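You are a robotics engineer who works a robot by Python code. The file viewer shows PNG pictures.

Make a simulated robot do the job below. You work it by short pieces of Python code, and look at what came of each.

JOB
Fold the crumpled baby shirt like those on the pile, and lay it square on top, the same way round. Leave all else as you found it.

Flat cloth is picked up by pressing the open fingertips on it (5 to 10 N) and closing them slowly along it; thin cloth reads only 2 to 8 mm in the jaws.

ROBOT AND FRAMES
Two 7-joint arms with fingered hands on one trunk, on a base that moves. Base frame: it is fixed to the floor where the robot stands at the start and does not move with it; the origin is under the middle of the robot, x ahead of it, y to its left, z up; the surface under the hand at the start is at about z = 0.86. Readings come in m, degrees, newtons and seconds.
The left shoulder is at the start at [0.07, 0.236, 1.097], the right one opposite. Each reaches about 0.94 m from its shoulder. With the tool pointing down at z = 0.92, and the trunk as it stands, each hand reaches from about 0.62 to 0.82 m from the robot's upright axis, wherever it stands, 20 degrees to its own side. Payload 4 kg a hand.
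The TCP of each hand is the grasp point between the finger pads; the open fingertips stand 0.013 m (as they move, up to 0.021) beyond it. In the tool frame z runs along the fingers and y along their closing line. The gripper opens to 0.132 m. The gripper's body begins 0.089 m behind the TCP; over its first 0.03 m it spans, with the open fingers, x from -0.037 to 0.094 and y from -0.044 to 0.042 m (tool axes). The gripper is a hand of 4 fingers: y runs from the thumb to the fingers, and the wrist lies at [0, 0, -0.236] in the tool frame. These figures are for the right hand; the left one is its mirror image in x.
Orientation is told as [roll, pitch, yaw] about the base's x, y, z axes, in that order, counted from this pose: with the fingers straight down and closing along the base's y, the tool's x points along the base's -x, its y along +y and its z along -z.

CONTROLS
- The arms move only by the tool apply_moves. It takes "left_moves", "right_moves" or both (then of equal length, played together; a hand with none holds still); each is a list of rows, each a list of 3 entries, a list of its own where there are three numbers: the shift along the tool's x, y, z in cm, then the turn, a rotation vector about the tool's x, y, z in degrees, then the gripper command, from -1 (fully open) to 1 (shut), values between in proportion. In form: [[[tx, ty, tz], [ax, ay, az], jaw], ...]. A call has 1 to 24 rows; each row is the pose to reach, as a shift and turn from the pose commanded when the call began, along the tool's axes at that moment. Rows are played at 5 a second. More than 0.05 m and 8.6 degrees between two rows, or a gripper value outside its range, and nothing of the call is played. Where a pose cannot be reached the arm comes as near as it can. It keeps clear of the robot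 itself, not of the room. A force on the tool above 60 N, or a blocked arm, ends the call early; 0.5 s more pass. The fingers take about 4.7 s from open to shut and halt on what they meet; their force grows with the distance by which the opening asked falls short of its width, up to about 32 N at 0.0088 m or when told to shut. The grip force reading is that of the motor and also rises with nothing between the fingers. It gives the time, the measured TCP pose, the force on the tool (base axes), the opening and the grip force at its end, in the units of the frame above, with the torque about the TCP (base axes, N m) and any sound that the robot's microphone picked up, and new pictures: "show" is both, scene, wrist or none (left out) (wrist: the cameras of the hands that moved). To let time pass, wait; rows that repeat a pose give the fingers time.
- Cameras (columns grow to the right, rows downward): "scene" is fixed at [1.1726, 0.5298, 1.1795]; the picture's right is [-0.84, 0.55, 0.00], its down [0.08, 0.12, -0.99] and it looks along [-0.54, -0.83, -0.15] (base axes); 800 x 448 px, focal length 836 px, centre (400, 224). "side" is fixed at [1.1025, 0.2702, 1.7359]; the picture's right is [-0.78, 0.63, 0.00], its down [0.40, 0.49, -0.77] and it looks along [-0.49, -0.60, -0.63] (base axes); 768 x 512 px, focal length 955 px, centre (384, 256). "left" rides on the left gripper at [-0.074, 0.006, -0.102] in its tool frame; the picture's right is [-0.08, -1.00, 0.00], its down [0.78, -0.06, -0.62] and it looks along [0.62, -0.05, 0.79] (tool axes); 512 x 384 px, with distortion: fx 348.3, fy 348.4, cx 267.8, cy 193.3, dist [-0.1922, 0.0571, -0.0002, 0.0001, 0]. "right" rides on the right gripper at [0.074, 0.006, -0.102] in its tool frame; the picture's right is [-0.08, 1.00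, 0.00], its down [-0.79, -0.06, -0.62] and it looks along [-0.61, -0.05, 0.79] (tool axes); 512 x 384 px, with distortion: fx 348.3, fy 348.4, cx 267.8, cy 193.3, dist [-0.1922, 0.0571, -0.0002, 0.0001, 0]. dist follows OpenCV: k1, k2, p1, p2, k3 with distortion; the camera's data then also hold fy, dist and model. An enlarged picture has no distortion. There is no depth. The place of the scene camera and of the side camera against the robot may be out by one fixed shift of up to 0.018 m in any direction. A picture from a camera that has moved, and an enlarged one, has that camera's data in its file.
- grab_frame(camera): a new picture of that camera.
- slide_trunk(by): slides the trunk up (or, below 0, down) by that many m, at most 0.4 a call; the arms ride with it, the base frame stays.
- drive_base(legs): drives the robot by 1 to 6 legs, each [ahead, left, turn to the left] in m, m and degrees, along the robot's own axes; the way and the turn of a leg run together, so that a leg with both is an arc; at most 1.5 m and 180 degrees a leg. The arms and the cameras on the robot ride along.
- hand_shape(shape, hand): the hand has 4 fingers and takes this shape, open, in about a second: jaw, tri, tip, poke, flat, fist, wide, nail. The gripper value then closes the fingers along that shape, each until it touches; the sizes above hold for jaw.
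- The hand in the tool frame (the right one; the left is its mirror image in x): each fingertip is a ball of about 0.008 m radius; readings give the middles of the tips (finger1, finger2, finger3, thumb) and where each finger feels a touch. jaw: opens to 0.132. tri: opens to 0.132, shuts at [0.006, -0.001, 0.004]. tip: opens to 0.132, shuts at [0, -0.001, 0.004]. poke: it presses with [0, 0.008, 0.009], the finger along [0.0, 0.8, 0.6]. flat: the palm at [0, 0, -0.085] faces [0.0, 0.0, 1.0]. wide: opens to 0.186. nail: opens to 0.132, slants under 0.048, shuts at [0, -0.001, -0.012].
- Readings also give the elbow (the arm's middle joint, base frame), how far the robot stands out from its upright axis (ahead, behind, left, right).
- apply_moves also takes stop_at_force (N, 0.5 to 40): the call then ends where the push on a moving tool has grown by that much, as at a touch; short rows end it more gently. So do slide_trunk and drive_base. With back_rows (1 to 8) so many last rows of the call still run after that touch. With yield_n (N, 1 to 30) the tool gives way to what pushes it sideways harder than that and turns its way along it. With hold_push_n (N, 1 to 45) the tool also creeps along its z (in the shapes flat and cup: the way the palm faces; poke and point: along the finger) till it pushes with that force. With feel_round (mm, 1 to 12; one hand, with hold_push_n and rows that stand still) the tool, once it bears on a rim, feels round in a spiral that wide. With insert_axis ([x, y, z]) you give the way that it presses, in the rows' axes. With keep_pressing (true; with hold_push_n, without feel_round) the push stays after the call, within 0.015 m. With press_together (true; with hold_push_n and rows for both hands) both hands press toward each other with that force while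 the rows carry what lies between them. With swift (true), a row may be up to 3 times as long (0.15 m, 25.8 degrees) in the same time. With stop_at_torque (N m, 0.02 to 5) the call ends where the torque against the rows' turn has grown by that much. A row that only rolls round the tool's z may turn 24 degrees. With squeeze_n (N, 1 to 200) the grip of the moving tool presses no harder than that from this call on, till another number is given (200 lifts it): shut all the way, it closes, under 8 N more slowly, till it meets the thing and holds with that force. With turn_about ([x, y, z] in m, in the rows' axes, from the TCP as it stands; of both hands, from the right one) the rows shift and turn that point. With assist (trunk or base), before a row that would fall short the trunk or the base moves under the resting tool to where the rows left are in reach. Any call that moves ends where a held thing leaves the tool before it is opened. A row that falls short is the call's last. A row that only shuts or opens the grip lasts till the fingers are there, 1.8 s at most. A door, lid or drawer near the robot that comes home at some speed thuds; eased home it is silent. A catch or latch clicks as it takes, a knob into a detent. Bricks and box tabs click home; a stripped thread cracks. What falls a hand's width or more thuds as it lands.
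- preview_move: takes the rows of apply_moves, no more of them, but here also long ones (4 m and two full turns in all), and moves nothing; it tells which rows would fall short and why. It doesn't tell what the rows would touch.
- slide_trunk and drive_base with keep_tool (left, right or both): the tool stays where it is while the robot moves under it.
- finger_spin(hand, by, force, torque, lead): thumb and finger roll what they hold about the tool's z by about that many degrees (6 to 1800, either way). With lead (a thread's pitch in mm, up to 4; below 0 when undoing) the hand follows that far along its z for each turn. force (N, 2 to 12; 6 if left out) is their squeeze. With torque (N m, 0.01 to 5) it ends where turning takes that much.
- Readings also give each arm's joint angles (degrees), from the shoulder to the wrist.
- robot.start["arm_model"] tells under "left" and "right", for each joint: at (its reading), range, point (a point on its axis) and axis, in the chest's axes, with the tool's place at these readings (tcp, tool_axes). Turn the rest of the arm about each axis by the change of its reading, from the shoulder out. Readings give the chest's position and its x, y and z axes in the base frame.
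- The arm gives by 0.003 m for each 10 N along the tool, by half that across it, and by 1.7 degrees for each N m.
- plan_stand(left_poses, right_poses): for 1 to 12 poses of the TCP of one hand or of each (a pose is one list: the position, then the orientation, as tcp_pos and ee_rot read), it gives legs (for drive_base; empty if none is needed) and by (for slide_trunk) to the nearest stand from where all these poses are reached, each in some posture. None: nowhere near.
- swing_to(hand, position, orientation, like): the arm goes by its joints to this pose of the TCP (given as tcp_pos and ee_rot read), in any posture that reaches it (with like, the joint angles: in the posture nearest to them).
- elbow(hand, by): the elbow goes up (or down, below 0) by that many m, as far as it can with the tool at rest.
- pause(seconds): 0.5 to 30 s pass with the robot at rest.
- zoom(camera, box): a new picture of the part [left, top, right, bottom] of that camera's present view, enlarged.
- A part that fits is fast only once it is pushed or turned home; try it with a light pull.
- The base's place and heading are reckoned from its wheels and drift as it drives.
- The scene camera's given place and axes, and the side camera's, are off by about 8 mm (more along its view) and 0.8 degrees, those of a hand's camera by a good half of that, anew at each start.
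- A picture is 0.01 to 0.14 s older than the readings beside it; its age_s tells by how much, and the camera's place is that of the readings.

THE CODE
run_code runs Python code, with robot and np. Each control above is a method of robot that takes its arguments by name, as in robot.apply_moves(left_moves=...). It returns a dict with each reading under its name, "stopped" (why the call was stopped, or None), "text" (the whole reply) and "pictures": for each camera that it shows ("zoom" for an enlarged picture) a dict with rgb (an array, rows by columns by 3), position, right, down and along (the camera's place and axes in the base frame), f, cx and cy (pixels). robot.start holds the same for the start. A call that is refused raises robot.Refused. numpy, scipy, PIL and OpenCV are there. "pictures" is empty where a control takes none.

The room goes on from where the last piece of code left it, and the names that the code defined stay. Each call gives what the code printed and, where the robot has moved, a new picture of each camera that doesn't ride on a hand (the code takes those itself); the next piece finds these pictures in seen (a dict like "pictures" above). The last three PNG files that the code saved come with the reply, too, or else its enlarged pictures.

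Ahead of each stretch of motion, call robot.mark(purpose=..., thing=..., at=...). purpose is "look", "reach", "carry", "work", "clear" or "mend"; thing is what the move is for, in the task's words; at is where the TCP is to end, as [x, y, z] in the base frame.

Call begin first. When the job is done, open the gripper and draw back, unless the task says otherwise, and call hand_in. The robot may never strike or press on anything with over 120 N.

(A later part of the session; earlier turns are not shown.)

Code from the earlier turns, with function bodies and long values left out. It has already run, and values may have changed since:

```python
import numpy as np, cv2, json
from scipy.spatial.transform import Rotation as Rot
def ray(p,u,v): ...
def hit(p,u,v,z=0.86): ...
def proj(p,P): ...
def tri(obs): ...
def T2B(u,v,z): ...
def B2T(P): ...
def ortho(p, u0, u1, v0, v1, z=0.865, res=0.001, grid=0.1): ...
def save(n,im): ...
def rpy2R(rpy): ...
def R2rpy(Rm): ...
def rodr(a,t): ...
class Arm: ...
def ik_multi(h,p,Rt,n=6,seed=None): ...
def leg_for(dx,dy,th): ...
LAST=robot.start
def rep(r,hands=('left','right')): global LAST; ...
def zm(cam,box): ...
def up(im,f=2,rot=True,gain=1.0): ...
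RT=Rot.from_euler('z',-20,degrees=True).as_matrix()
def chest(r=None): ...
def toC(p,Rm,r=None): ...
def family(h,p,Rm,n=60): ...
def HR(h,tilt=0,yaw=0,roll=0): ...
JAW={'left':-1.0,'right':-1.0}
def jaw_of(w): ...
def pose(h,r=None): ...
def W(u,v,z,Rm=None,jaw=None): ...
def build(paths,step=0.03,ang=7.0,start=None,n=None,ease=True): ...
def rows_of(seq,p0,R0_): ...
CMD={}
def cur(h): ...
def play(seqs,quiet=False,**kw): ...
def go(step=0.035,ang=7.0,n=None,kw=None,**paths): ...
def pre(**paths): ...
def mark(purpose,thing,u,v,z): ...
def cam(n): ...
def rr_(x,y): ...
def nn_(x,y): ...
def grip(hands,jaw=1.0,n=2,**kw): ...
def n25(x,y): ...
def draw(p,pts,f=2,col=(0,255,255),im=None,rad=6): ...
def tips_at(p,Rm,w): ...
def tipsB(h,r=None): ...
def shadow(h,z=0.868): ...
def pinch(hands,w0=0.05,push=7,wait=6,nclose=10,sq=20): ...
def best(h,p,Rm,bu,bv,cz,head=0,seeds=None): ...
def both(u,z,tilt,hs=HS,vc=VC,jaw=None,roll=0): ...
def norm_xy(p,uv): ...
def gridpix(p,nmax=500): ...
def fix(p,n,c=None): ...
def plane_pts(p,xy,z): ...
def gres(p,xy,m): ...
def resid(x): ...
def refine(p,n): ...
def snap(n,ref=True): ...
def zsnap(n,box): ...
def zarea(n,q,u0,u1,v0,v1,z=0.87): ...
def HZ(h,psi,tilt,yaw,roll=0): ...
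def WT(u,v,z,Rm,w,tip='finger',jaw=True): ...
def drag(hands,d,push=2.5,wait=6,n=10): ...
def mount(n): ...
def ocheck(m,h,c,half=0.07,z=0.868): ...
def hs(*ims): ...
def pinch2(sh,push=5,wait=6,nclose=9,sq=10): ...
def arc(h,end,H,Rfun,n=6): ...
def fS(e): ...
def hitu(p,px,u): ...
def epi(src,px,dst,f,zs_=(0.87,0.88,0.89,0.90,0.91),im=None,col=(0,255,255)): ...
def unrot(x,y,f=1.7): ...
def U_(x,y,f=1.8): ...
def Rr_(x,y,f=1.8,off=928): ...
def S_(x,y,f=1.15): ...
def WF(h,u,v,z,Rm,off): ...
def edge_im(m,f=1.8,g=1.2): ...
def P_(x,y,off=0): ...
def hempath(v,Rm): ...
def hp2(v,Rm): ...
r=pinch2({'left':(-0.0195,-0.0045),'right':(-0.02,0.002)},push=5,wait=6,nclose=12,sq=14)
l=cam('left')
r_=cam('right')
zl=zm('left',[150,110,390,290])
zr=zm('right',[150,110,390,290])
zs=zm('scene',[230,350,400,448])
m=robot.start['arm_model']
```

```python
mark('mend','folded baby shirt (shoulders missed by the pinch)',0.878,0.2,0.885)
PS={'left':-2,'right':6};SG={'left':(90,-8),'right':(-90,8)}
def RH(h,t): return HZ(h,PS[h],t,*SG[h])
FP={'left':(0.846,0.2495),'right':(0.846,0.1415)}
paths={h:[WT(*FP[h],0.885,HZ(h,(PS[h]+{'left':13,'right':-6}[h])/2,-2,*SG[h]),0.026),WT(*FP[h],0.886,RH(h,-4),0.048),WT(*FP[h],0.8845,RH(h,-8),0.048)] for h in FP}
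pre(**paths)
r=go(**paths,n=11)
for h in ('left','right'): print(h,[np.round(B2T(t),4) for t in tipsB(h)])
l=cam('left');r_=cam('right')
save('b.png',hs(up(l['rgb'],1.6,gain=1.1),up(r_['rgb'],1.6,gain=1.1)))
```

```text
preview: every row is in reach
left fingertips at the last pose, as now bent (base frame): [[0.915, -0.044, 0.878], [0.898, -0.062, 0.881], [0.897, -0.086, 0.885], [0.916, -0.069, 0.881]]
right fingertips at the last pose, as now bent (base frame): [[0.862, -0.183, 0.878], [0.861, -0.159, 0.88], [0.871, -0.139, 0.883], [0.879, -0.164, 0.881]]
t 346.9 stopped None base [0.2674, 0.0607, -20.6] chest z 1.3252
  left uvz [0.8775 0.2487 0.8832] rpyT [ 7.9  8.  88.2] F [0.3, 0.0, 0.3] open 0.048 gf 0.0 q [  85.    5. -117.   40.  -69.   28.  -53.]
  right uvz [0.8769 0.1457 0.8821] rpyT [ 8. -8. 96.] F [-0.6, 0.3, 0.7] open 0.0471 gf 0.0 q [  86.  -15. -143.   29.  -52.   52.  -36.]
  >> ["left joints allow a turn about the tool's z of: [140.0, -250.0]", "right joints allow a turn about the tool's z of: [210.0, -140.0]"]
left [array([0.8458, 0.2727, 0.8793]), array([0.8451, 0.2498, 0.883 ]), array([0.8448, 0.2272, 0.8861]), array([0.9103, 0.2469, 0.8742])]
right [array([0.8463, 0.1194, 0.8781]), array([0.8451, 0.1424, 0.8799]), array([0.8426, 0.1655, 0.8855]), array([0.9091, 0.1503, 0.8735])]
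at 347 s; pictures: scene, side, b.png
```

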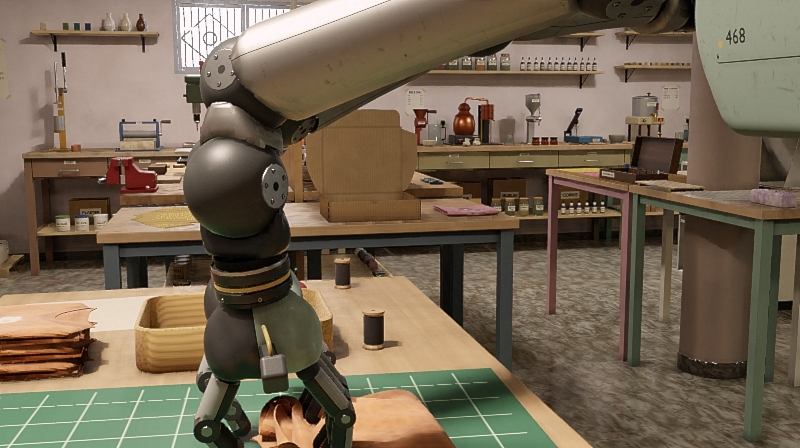

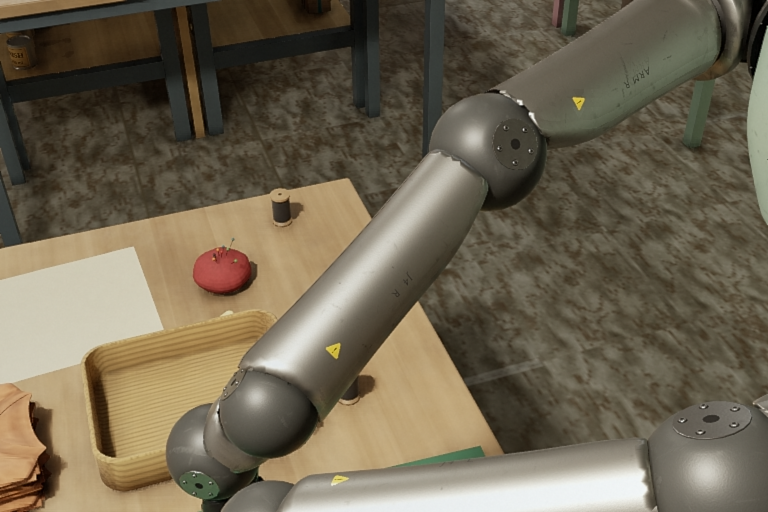

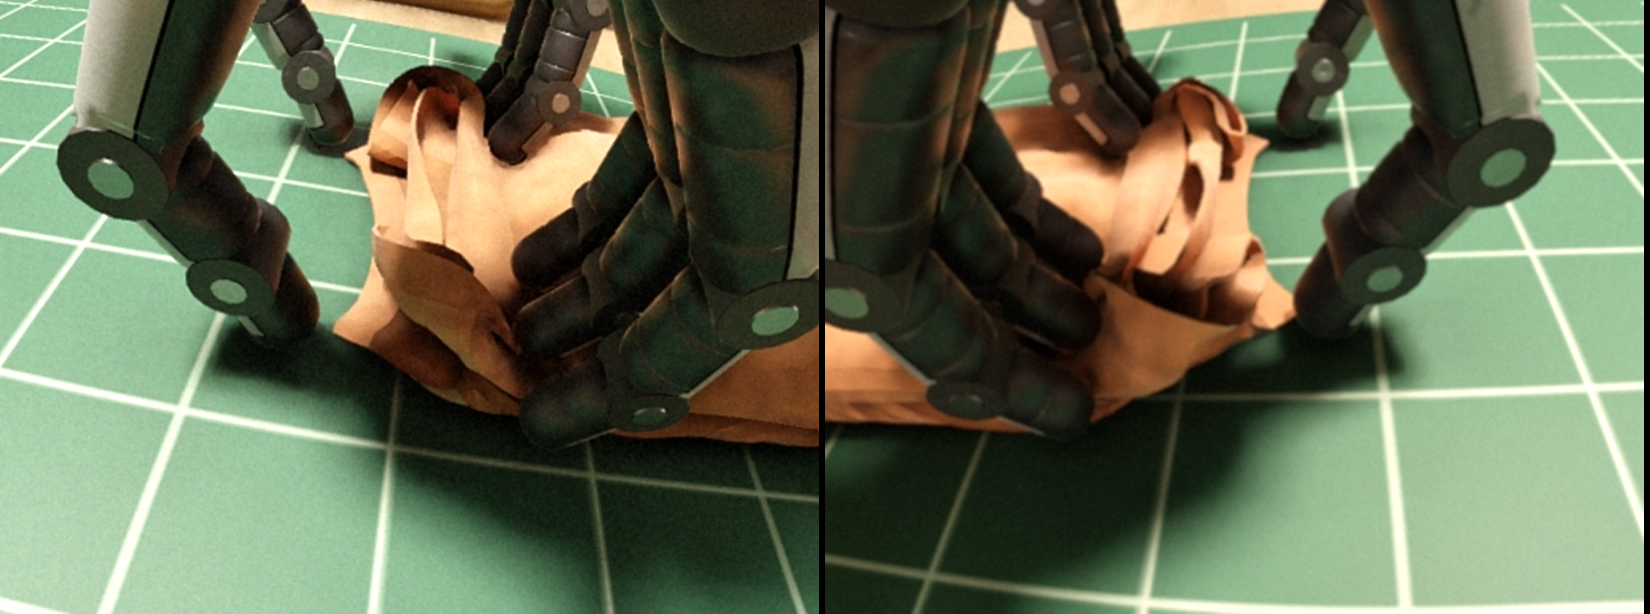

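```python
def pinch_seq(h,wait=6,nclose=14):
    t0=tipsB(h);zt=B2T(t0[3])[2];f=FP[h];w0=0.048;s=[]
    ws=np.r_[np.full(wait,w0),np.linspace(w0,0,nclose+1)[1:],0,0]
    for i,w in enumerate(ws):
        t=np.interp(w,[0,0.008,0.024,0.036,0.048],[-16,-16,-13,-11,-10]) if i>=2 else -8-(i+1)
        Rm=RH(h,t);we=max(w,0.008)
        of_=Rm@np.array([0,we/2+0.008,0.005]);ot=Rm@np.array([0,-we/2-0.009,0.004])
        p=T2B(f[0],f[1],0)-of_;p[2]=zt-ot[2]-0.001*min(1,(i+1)/2)
        s.append((p,Rm,jaw_of(w) if w>0 else 1.0))
    return s
seqs={h:pinch_seq(h) for h in FP}
for h in seqs: CMD.pop(h,None);print(h,[np.round(B2T(x[0]),4).tolist() for x in seqs[h][::4]])
pre(**seqs)
mark('mend','folded baby shirt (shoulders and hem)',0.858,0.2,0.879)
r=play(seqs,hold_push_n=5,squeeze_n=14)
for h in seqs: CMD.pop(h,None);print(h,r[h+'_fingertips'],[np.round(B2T(t),4) for t in tipsB(h)])
l=cam('left');r_=cam('right')
save('b.png',hs(up(l['rgb'],1.6,gain=1.1),up(r_['rgb'],1.6,gain=1.1)))
zl=zm('left',[150,110,390,290]);zr=zm('right',[150,110,390,290])
save('a.png',hs(up(zl['rgb'],1.6,gain=1.3),up(zr['rgb'],1.6,gain=1.3)))
```

```text
left [[0.8784, 0.2484, 0.8827], [0.8784, 0.2483, 0.8828], [0.8733, 0.2485, 0.8823], [0.8666, 0.2488, 0.8818], [0.86, 0.2492, 0.8808], [0.8589, 0.2493, 0.8806]]
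right [[0.8782, 0.1449, 0.882], [0.8782, 0.145, 0.8821], [0.8732, 0.1444, 0.8816], [0.8665, 0.1436, 0.881], [0.8599, 0.1428, 0.8801], [0.8589, 0.1426, 0.8798]]
preview: right hand would fall short: row 4, 5, 6, 12, 13, 14, 15, 16, 17, 18, 19, 20, 21, 22 (row 4: joint 3 at its end (1 is at the shoulder); short by 0.003 m and 1.0 degrees; another posture of the arm reaches the last pose; with assist the robot looks for a place from which the rows are in reach)
left fingertips at the last pose, as now bent (base frame): [[0.871, -0.026, 0.881], [0.863, -0.047, 0.885], [0.854, -0.068, 0.888], [0.921, -0.073, 0.867]]
right fingertips at the last pose, as now bent (base frame): [[0.819, -0.174, 0.88], [0.825, -0.153, 0.883], [0.83, -0.13, 0.887], [0.886, -0.165, 0.867]]
t 347.7 stopped None base [0.2674, 0.0607, -20.6] chest z 1.3257
  left uvz [0.8791 0.2482 0.8824] rpyT [ 8.9  8.2 88. ] F [0.0, 0.8, 4.2] open 0.048 gf 0.0 q [  85.    2. -120.   34.  -70.   33.  -55.]
  right uvz [0.8766 0.1456 0.882 ] rpyT [ 8.5 -8.2 96. ] F [-0.1, -0.6, 2.8] open 0.0471 gf 0.1 q [  86.  -15. -145.   27.  -51.   54.  -36.]
  >> ['right hand out of reach, approached as far as the arm can: row 1 (row 1: joint 3 at its end (1 is at the shoulder); short by 0.0 m and 0.0 degrees)', "left joints allow a turn about the tool's z of: [140.0, -240.0]", "right joints allow a turn about the tool's z of: [0.0, -30.0]"]
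left [[-0.0233, 0.032, 0.0051], [0.0, 0.0317, 0.0065], [0.0227, 0.0316, 0.0047], [0.001, -0.0334, 0.003]] [array([0.8476, 0.2723, 0.879 ]), array([0.8468, 0.2491, 0.8809]), array([0.8464, 0.2268, 0.8859]), array([0.9116, 0.2449, 0.8745])]
right [[0.0233, 0.0327, 0.0054], [-0.0003, 0.0305, 0.0056], [-0.0235, 0.0317, 0.0043], [0.0, -0.0334, 0.0041]] [array([0.846 , 0.1193, 0.8782]), array([0.8457, 0.1428, 0.881 ]), array([0.8423, 0.1653, 0.8858]), array([0.9087, 0.1502, 0.8731])]
at 348 s; pictures: scene, side, b.png, a.png
```

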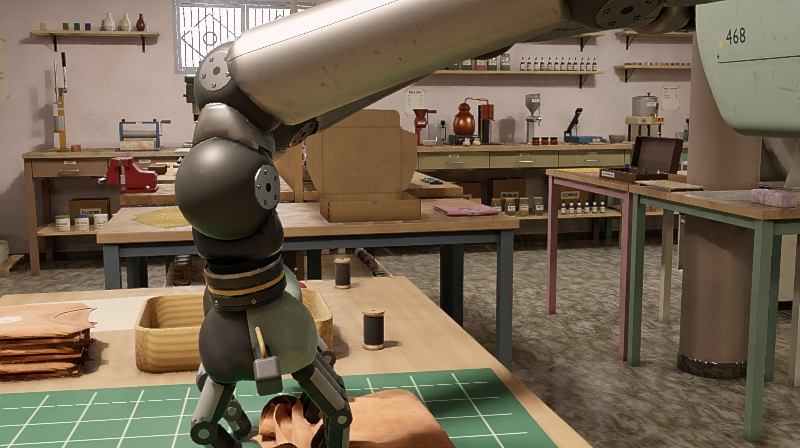

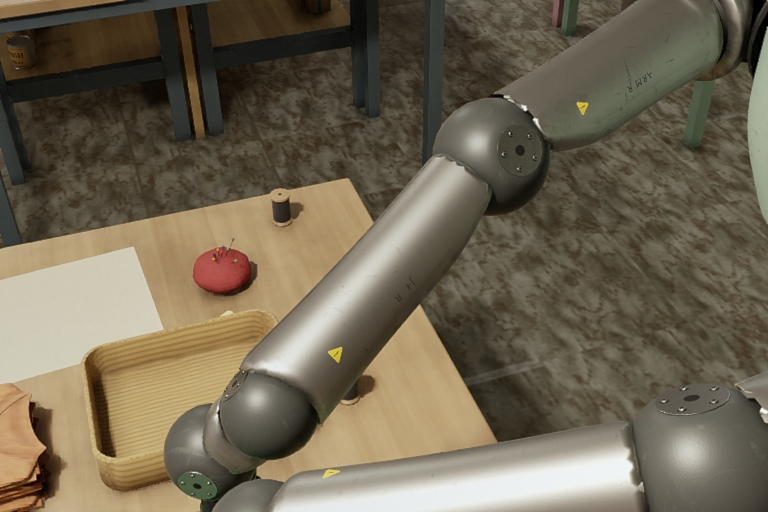

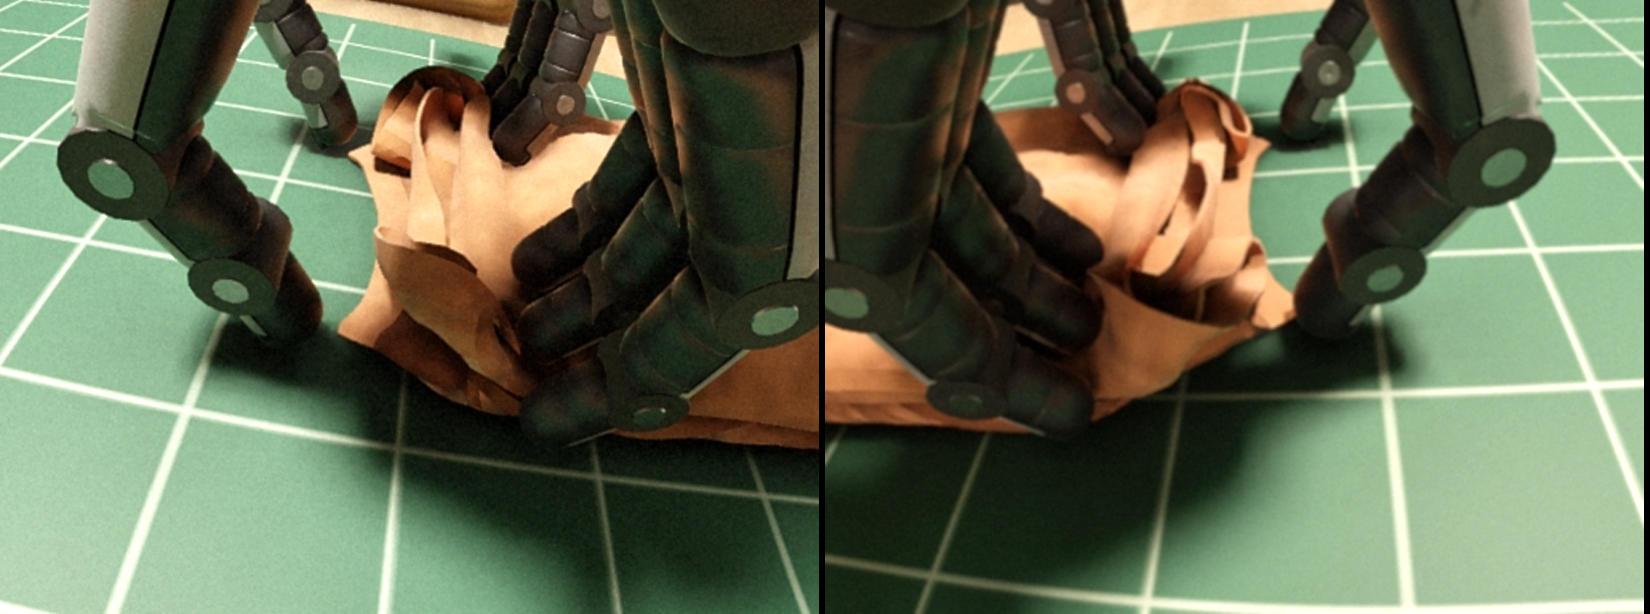

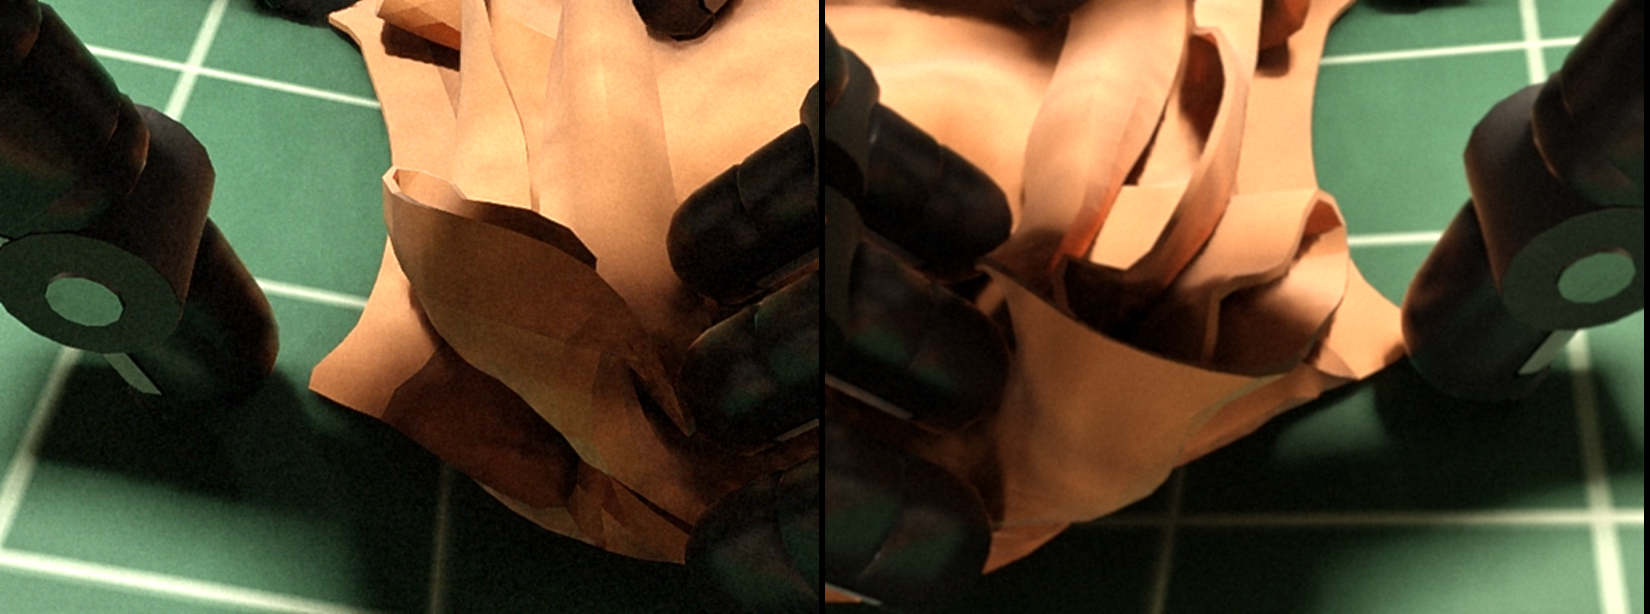

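```python
for cz in (1.325,1.28,1.24,1.2):
    for h in seqs:
        s=[LAST[h+'_joint angles']]
        print(cz,h,[best(h,x[0],x[1],0.230,0.148,cz,-0.6,seeds=s) for x in (seqs[h][4],seqs[h][-1])])
```

```text
1.325 left [(14, array([  86,   -2, -133,   32,  -63,   46,  -49])), (1, array([  87,   -5, -146,   32,  -56,   59,  -43]))]
1.325 right [(-8, array([  86,  -14, -146,   30,  -47,   55,  -33])), (-18, array([  89,  -12, -146,   38,  -43,   58,  -27]))]
1.28 left [(16, array([  91,    1, -128,   38,  -68,   43,  -50])), (6, array([  92,   -3, -141,   37,  -63,   57,  -46]))]
1.28 right [(1, array([  89,  -16, -146,   27,  -54,   60,  -37])), (-11, array([  92,  -13, -146,   36,  -50,   62,  -32]))]
1.24 left [(15, array([  96,    3, -128,   43,  -69,   44,  -49])), (8, array([  97,   -1, -139,   42,  -66,   57,  -47]))]
1.24 right [(1, array([  96,  -14, -146,   35,  -52,   61,  -34])), (-4, array([  95,  -15, -146,   33,  -58,   65,  -39]))]
1.2 left [(14, array([ 101,    3, -130,   47,  -70,   47,  -47])), (8, array([ 102,    0, -139,   46,  -67,   59,  -46]))]
1.2 right [(3, array([ 101,  -13, -144,   38,  -55,   63,  -34])), (-3, array([ 100,  -14, -146,   36,  -59,   68,  -39]))]
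at 348 s; pictures: none, as the robot has not moved
```

```python
for bu,bv,cz,hd in ((0.245,0.19,1.325,-0.6),(0.25,0.148,1.325,-0.6),(0.25,0.195,1.325,-0.6),(0.23,0.148,1.2,-0.6),(0.25,0.148,1.24,-0.6),(0.23,0.148,1.15,-0.6)):
    for h in seqs:
        s=[LAST[h+'_joint angles']]
        print(bu,bv,cz,h,[best(h,x[0],x[1],bu,bv,cz,hd,seeds=s) for x in (seqs[h][4],seqs[h][-1])])
# margins with less splay on the right / less lean
for t,ro in ((-16,8),(-13,8),(-12,8),(-16,14),(-16,20),(-14,14)):
    Rm=HZ('right',6,t,-90,ro);print(t,ro,[best('right',seqs['right'][-1][0],Rm,0.23,0.148,cz,-0.6,seeds=[LAST['right_joint angles']]) for cz in (1.325,1.22)])
```

```text
0.245 0.19 1.325 left [(18, array([  86,   -4, -127,   34,  -66,   40,  -47])), (7, array([  87,   -7, -140,   34,  -60,   54,  -42]))]
0.245 0.19 1.325 right [(10, array([  86,   -9, -137,   31,  -59,   49,  -45])), (1, array([  85,  -12, -146,   28,  -58,   60,  -44]))]
0.25 0.148 1.325 left [(15, array([  86,    4, -120,   41,  -69,   32,  -52])), (16, array([  86,    0, -131,   37,  -67,   46,  -50]))]
0.25 0.148 1.325 right [(5, array([  86,  -14, -142,   30,  -53,   53,  -37])), (-3, array([  85,  -16, -146,   28,  -55,   60,  -39]))]
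0.25 0.195 1.325 left [(17, array([  85,   -3, -124,   36,  -67,   37,  -48])), (10, array([  86,   -7, -137,   35,  -62,   52,  -43]))]
0.25 0.195 1.325 right [(15, array([  86,   -7, -132,   33,  -63,   44,  -49])), (2, array([  87,  -10, -145,   33,  -56,   58,  -42]))]
0.23 0.148 1.2 left [(14, array([ 101,    3, -130,   47,  -70,   47,  -47])), (8, array([ 102,    0, -139,   46,  -67,   59,  -46]))]
0.23 0.148 1.2 right [(3, array([ 101,  -13, -144,   38,  -55,   63,  -34])), (-3, array([ 100,  -14, -146,   36,  -59,   68,  -39]))]
0.25 0.148 1.24 left [(14, array([  97,    8, -122,   53,  -70,   36,  -45])), (14, array([  97,    4, -129,   50,  -70,   47,  -47]))]
0.25 0.148 1.24 right [(13, array([  96,  -10, -133,   40,  -64,   50,  -41])), (4, array([  97,  -13, -143,   40,  -57,   62,  -36]))]
0.23 0.148 1.15 left [(14, array([ 107,    3, -133,   50,  -70,   53,  -45])), (5, array([ 108,   -1, -142,   49,  -66,   64,  -44]))]
0.23 0.148 1.15 right [(2, array([ 107,  -13, -145,   41,  -54,   66,  -33])), (-4, array([ 106,  -14, -146,   40,  -60,   71,  -38]))]
-16 8 [(-18, array([  89,  -12, -146,   38,  -43,   58,  -27])), (-4, array([  97,  -15, -146,   34,  -59,   67,  -39]))]
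-13 8 [(-4, array([  85,  -15, -146,   27,  -53,   58,  -37])), (4, array([  99,  -13, -143,   39,  -56,   62,  -36]))]
-12 8 [(-2, array([  84,  -16, -146,   26,  -53,   58,  -38])), (7, array([  99,  -12, -140,   40,  -59,   58,  -38]))]
-16 14 [(-10, array([  86,  -11, -146,   32,  -42,   62,  -31])), (2, array([  98,  -11, -145,   38,  -49,   69,  -33]))]
-16 20 [(-2, array([  82,  -11, -146,   25,  -41,   68,  -35])), (8, array([  97,   -7, -139,   39,  -50,   67,  -38]))]
-14 14 [(1, array([  84,  -13, -146,   26,  -47,   63,  -37])), (8, array([  98,   -9, -139,   39,  -56,   62,  -38]))]
at 348 s; pictures: none, as the robot has not moved
```

```python
mark('reach','folded baby shirt (shoulders and hem)',0.878,0.2,0.882)
r=robot.slide_trunk(by=-0.11,keep_tool='both');rep(r);CMD.clear()
for h in ('left','right'): print(h,r[h+'_fingertips'],[np.round(B2T(t),4) for t in tipsB(h)])
print(JAW)
ZT={'left':0.8735,'right':0.8725}
def pinch_seq(h,wait=5,nclose=14,tend=-15):
    zt=ZT[h];f=FP[h];w0=0.048;s=[]
    ws=np.r_[np.full(wait,w0),np.linspace(w0,0,nclose+1)[1:],0,0]
    for i,w in enumerate(ws):
        t=np.interp(w,[0,0.008,0.024,0.036,0.048],[tend,tend,-12.5,-10.5,-9.5])
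        Rm=RH(h,t);we=max(w,0.008)
        of_=Rm@np.array([0,we/2+0.008,0.005]);ot=Rm@np.array([0,-we/2-0.009,0.004])
        p=T2B(f[0],f[1],0)-of_;p[2]=zt-ot[2]
        s.append((p,Rm,jaw_of(w) if w>0 else 1.0))
    return s
for te in (-16,-15,-14,-13):
    seqs={h:pinch_seq(h,tend=te) for h in FP};print(te);pre(**seqs)
```

```text
t 350.1 stopped None base [0.2674, 0.0607, -20.6] chest z 1.2186
  left uvz [0.8781 0.248  0.883 ] rpyT [ 8.8  8.2 87.9] F [0.4, 0.6, 4.1] open 0.0492 gf 0.0 q [  96.    8. -114.   46.  -79.   31.  -53.]
  right uvz [0.8771 0.1453 0.8818] rpyT [ 8.6 -8.1 96. ] F [-0.2, -0.1, 0.2] open 0.0486 gf 0.1 q [  98.  -11. -134.   37.  -65.   52.  -42.]
left [[-0.0233, 0.032, 0.0051], [-0.001, 0.0324, 0.004], [0.0227, 0.0316, 0.0047], [0.0008, -0.0338, 0.0033]] [array([0.8466, 0.2722, 0.8795]), array([0.8456, 0.2503, 0.8839]), array([0.8454, 0.2267, 0.8864]), array([0.9109, 0.2448, 0.8748])]
right [[0.0233, 0.0327, 0.0054], [0.0006, 0.0317, 0.0055], [-0.0235, 0.0317, 0.0043], [0.0002, -0.0344, 0.003]] [array([0.8465, 0.119 , 0.8781]), array([0.8451, 0.1415, 0.881 ]), array([0.8428, 0.1651, 0.8856]), array([0.9104, 0.1498, 0.8737])]
{'left': 1.0, 'right': 1.0}
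-16
preview: every row is in reach
left fingertips at the last pose, as now bent (base frame): [[0.871, -0.026, 0.88], [0.863, -0.047, 0.883], [0.854, -0.068, 0.886], [0.921, -0.073, 0.865]]
right fingertips at the last pose, as now bent (base frame): [[0.819, -0.175, 0.879], [0.825, -0.153, 0.883], [0.83, -0.13, 0.886], [0.887, -0.166, 0.866]]
-15
preview: every row is in reach
left fingertips at the last pose, as now bent (base frame): [[0.871, -0.026, 0.879], [0.863, -0.047, 0.882], [0.854, -0.068, 0.885], [0.921, -0.073, 0.866]]
right fingertips at the last pose, as now bent (base frame): [[0.819, -0.175, 0.879], [0.825, -0.152, 0.882], [0.83, -0.13, 0.885], [0.887, -0.166, 0.866]]
-14
preview: every row is in reach
left fingertips at the last pose, as now bent (base frame): [[0.871, -0.026, 0.878], [0.863, -0.047, 0.881], [0.854, -0.068, 0.884], [0.921, -0.073, 0.866]]
right fingertips at the last pose, as now bent (base frame): [[0.819, -0.175, 0.878], [0.825, -0.152, 0.881], [0.83, -0.13, 0.884], [0.887, -0.166, 0.866]]
-13
preview: every row is in reach
left fingertips at the last pose, as now bent (base frame): [[0.871, -0.026, 0.877], [0.863, -0.047, 0.881], [0.854, -0.068, 0.884], [0.922, -0.073, 0.866]]
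right fingertips at the last pose, as now bent (base frame): [[0.819, -0.174, 0.877], [0.825, -0.152, 0.88], [0.83, -0.13, 0.884], [0.888, -0.166, 0.867]]
at 350 s; pictures: scene, side
```

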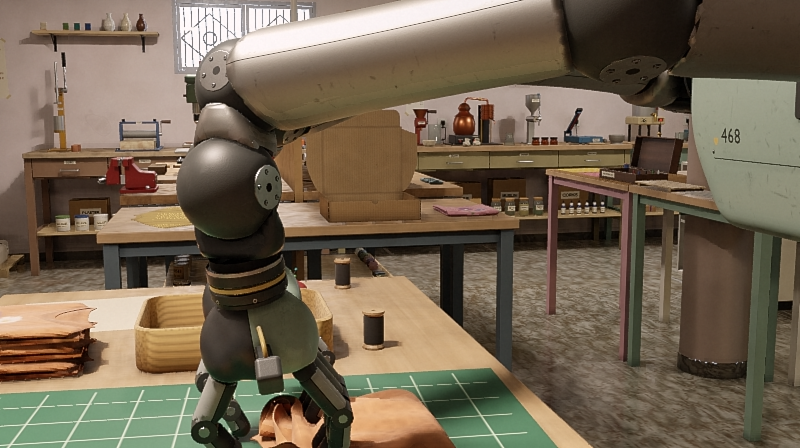

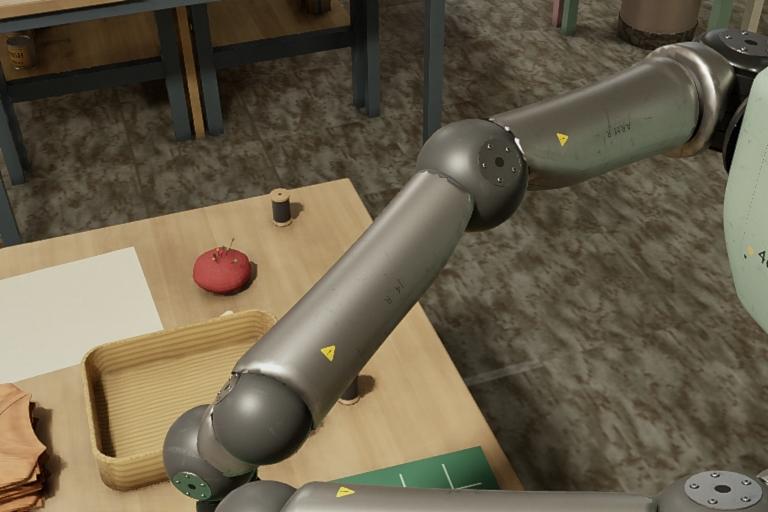

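```python
for h in FP: JAW[h]=jaw_of(0.048)
CMD.clear()
seqs={h:pinch_seq(h,tend=-15) for h in FP}
mark('reach','folded baby shirt (shoulders and hem)',0.859,0.2,0.879)
r=play(seqs,hold_push_n=5,squeeze_n=14)
for h in seqs: CMD.pop(h,None);print(h,r[h+'_fingertips'],[np.round(B2T(t),4) for t in tipsB(h)])
l=cam('left');r_=cam('right')
save('b.png',hs(up(l['rgb'],1.6,gain=1.1),up(r_['rgb'],1.6,gain=1.1)))
zl=zm('left',[150,110,390,290]);zr=zm('right',[150,110,390,290])
save('a.png',hs(up(zl['rgb'],1.6,gain=1.3),up(zr['rgb'],1.6,gain=1.3)))
```

```text
t 354.8 stopped None base [0.2674, 0.0607, -20.6] chest z 1.2186
  left uvz [0.8592 0.2489 0.8788] rpyT [15.5  7.8 88.2] F [1.3, -0.7, 5.4] open 0.0063 gf 14.0 q [  94.   -0. -124.   34.  -84.   45.  -61.]
  right uvz [0.8587 0.1427 0.8801] rpyT [15.1 -8.2 95.9] F [1.5, -0.7, 5.9] open 0.0084 gf 14.4 q [  97.  -16. -146.   33.  -62.   67.  -41.]
  >> ["left joints allow a turn about the tool's z of: [20.0, -230.0]", "right joints allow a turn about the tool's z of: [210.0, -130.0]"]
left [[-0.0231, 0.0046, 0.0021], [-0.0003, 0.0138, 0.0051], [0.0232, 0.0071, 0.0031], [-0.0004, -0.0058, 0.0003]] [array([0.8549, 0.2718, 0.8749]), array([0.8445, 0.2495, 0.8775]), array([0.8508, 0.226 , 0.8809]), array([0.8647, 0.2488, 0.8769])]
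right [[0.0228, 0.0055, 0.0033], [-0.0001, 0.0129, 0.0055], [-0.0229, 0.0084, 0.0043], [0.0006, -0.008, 0.0014]] [array([0.8548, 0.1199, 0.8751]), array([0.8448, 0.1416, 0.8782]), array([0.8471, 0.1646, 0.8814]), array([0.866 , 0.1433, 0.8766])]
at 355 s; pictures: scene, side, b.png, a.png
```

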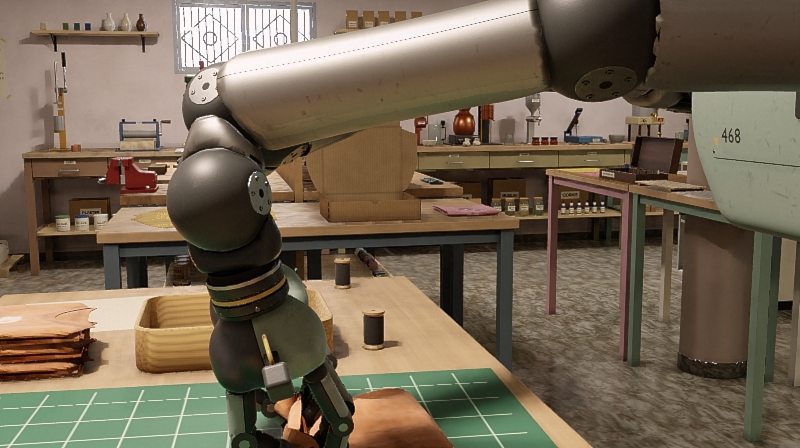

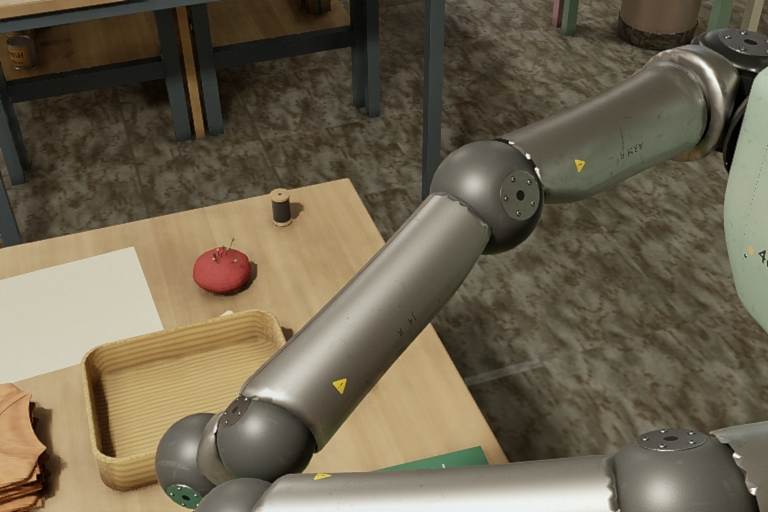

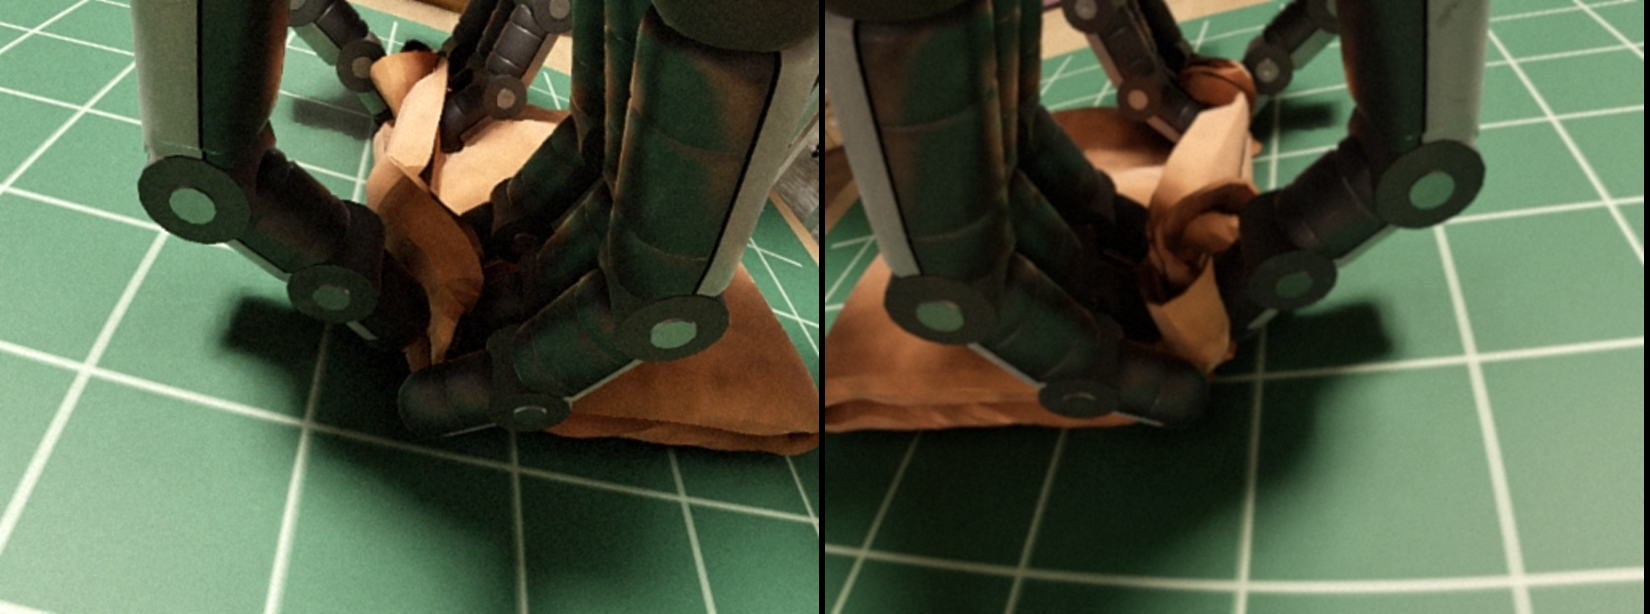

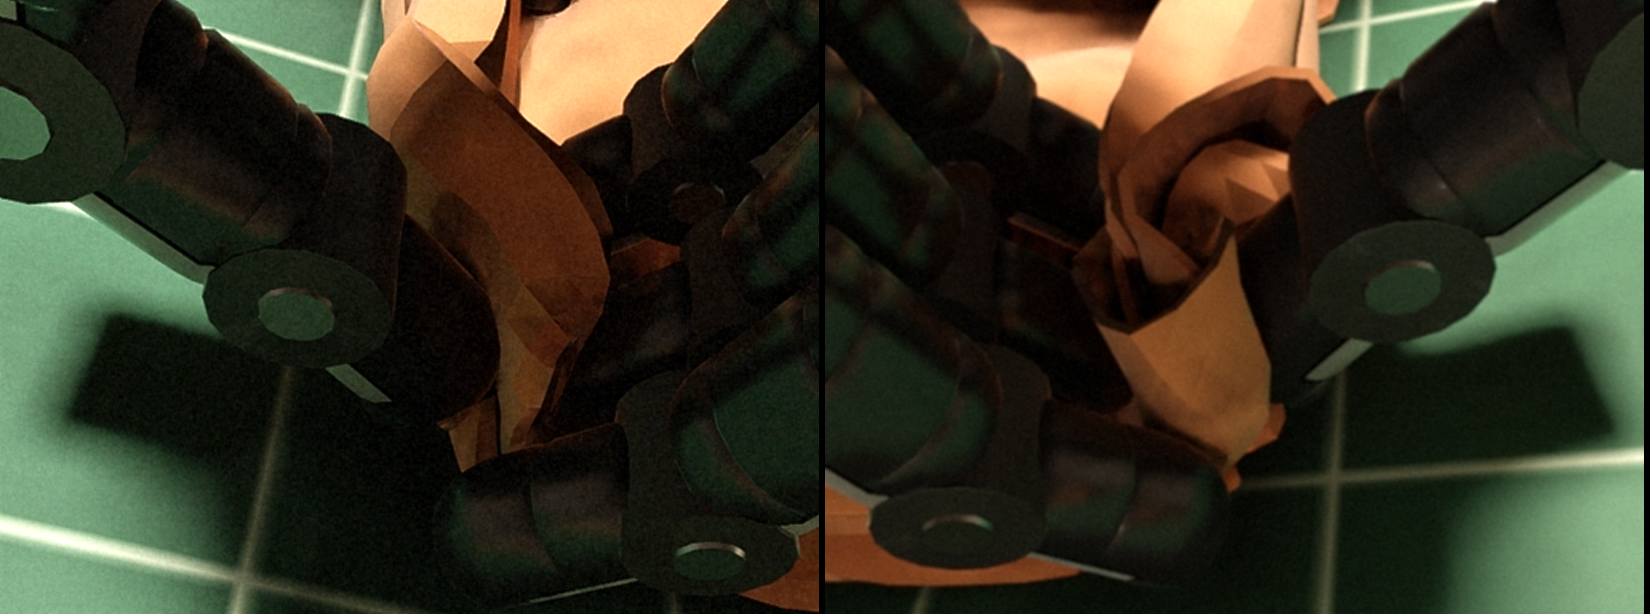

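```python
mark('carry','folded baby shirt',0.848,0.196,0.912)
pl=B2T(pose('left')[0]);pr=B2T(pose('right')[0])
paths={'left':[W(0.857,pl[1],0.892,RH('left',-11)),W(0.848,pl[1],0.912,RH('left',-3))],'right':[W(0.857,pr[1],0.893,RH('right',-11)),W(0.848,pr[1],0.913,RH('right',-3))]}
r=go(**paths,n=6)
l=cam('left');r_=cam('right')
save('b.png',hs(up(l['rgb'],1.6,gain=1.1),up(r_['rgb'],1.6,gain=1.1)))
zl=zm('left',[130,80,410,290]);zr=zm('right',[130,80,410,290])
save('a.png',hs(up(zl['rgb'],1.6,gain=1.3),up(zr['rgb'],1.6,gain=1.3)))
save('c.png',zm('scene',[220,330,430,448])['rgb'])
```

```text
t 357.1 stopped None base [0.2674, 0.0607, -20.6] chest z 1.2157
  left uvz [0.8452 0.2487 0.9095] rpyT [ 2.8  8.1 87.9] F [-0.1, -0.4, 0.1] open 0.0021 gf 13.9 q [ 102.   20. -112.   76.  -71.   22.  -35.]
  right uvz [0.8476 0.1425 0.9092] rpyT [ 3.1 -8.  95.9] F [0.0, 0.7, -0.5] open 0.0078 gf 13.1 q [ 103.    4. -116.   64.  -67.   30.  -33.]
  >> ["left joints allow a turn about the tool's z of: [160.0, -210.0]", "right joints allow a turn about the tool's z of: [210.0, -160.0]"]
at 357 s; pictures: scene, side, b.png, a.png, c.png
```

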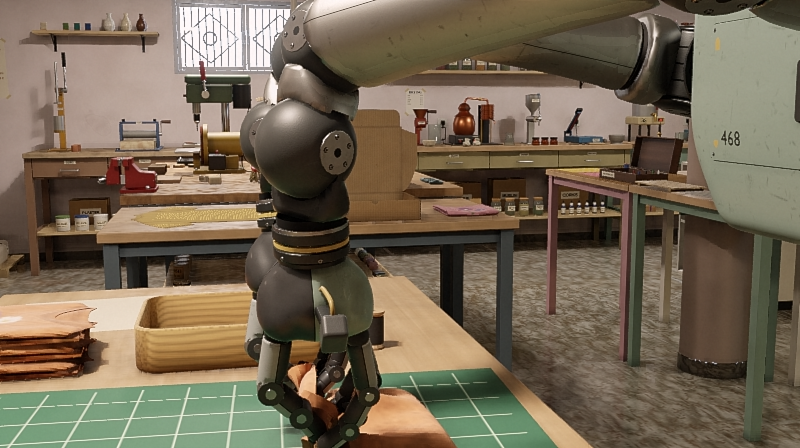

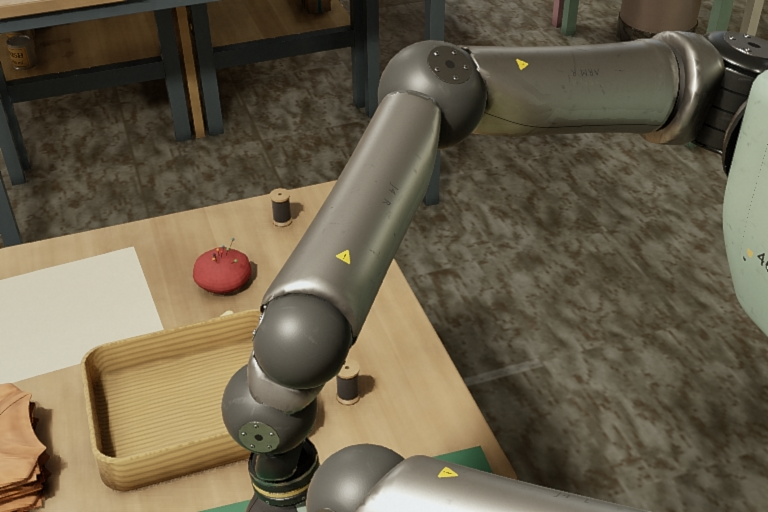

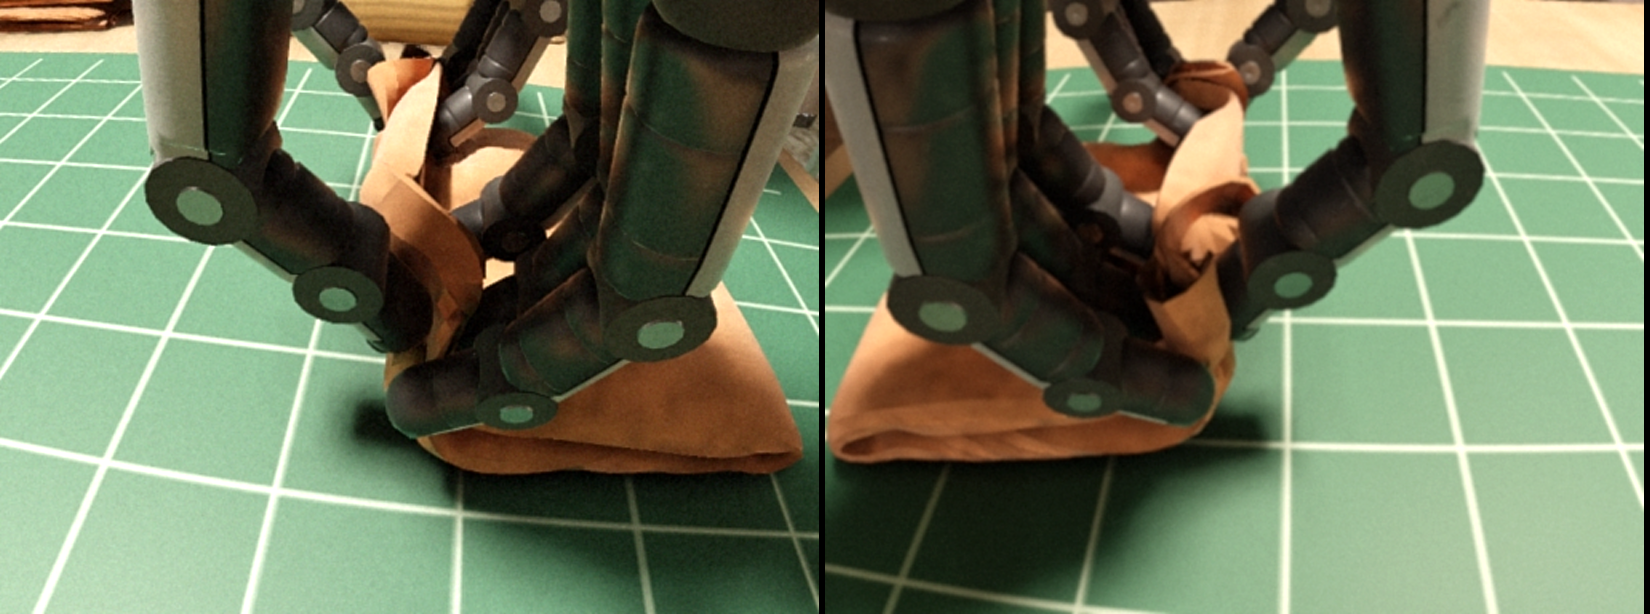

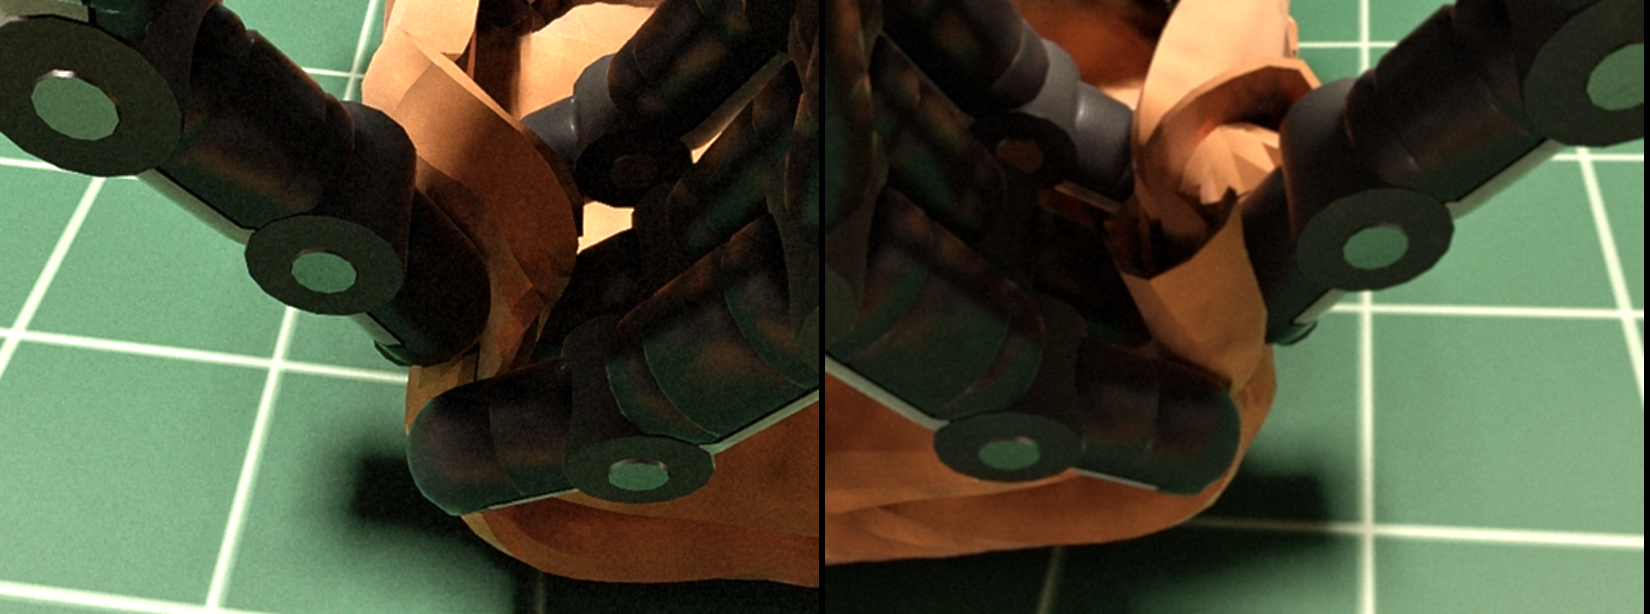

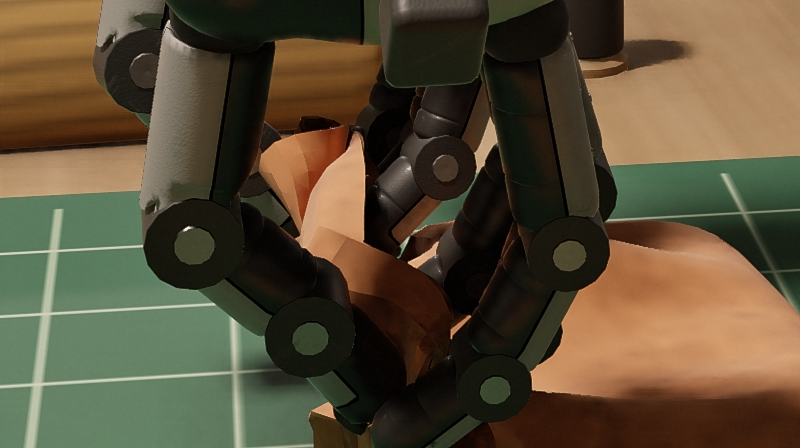

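```python
RG0={h:RH(h,-3) for h in FP}
def RG(h,t,psi=0):
    A=RT@Rot.from_euler('z',psi,degrees=True).as_matrix()@Rot.from_euler('y',-(t+3),degrees=True).as_matrix()@RT.T
    return A@RG0[h]
HV=0.0531
def both(u,v,z,t,psi=0,jaw=None):
    d=np.array([-np.sin(np.radians(psi)),np.cos(np.radians(psi))])*HV
    return {'left':W(u+d[0],v+d[1],z,RG('left',t,psi),jaw),'right':W(u-d[0],v-d[1],z,RG('right',t,psi),jaw)}
def pth(*ws): return {h:[w[h] for w in ws] for h in ('left','right')}
print(np.round(B2T(RG('left',45)[:,2]),2),np.round(B2T(RG('right',45)[:,2]),2))
lift=pth(both(0.815,0.1956,0.96,12),both(0.795,0.1956,1.01,25),both(0.81,0.1956,1.07,35),both(0.89,0.1956,1.125,48))
pre(**lift)
for cz in (1.215,1.15,1.1):
  for (u,z,t) in ((1.10,1.12,65),(1.20,1.06,75),(1.20,1.06,85),(1.22,1.06,85),(1.19,1.0,65),(1.19,1.0,75),(1.15,0.96,55),(1.15,0.96,65),(1.11,0.935,45),(1.11,0.935,55),(1.09,0.935,40)):
    w=both(u,-0.162,z,t,6)
    print(cz,u,z,t,[best(h,w[h][0],w[h][1],0.25,-0.17,cz,0)[0] for h in w])
```

```text
[ 0.7  -0.14 -0.7 ] [ 0.69  0.13 -0.71]
preview: every row is in reach
left fingertips at the last pose, as now bent (base frame): [[0.934, -0.051, 1.121], [0.918, -0.07, 1.11], [0.912, -0.092, 1.121], [0.927, -0.073, 1.128]]
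right fingertips at the last pose, as now bent (base frame): [[0.88, -0.191, 1.121], [0.881, -0.168, 1.113], [0.888, -0.146, 1.118], [0.891, -0.17, 1.131]]
1.215 1.1 1.12 65 [41, 46]
1.215 1.2 1.06 75 [32, 33]
1.215 1.2 1.06 85 [32, 33]
1.215 1.22 1.06 85 [27, 26]
1.215 1.19 1.0 65 [30, 29]
1.215 1.19 1.0 75 [32, 33]
1.215 1.15 0.96 55 [33, 33]
1.215 1.15 0.96 65 [37, 38]
1.215 1.11 0.935 45 [34, 33]
1.215 1.11 0.935 55 [39, 40]
1.215 1.09 0.935 40 [33, 33]
1.15 1.1 1.12 65 [35, 44]
1.15 1.2 1.06 75 [33, 34]
1.15 1.2 1.06 85 [35, 36]
1.15 1.22 1.06 85 [30, 30]
1.15 1.19 1.0 65 [31, 31]
1.15 1.19 1.0 75 [34, 35]
1.15 1.15 0.96 55 [33, 34]
1.15 1.15 0.96 65 [38, 40]
1.15 1.11 0.935 45 [33, 34]
1.15 1.11 0.935 55 [40, 41]
1.15 1.09 0.935 40 [31, 33]
1.1 1.1 1.12 65 [32, 41]
1.1 1.2 1.06 75 [33, 33]
1.1 1.2 1.06 85 [35, 37]
1.1 1.22 1.06 85 [31, 31]
1.1 1.19 1.0 65 [30, 30]
1.1 1.19 1.0 75 [35, 36]
1.1 1.15 0.96 55 [33, 33]
1.1 1.15 0.96 65 [38, 40]
1.1 1.11 0.935 45 [31, 33]
1.1 1.11 0.935 55 [38, 41]
1.1 1.09 0.935 40 [28, 31]
at 357 s; pictures: scene, side
```

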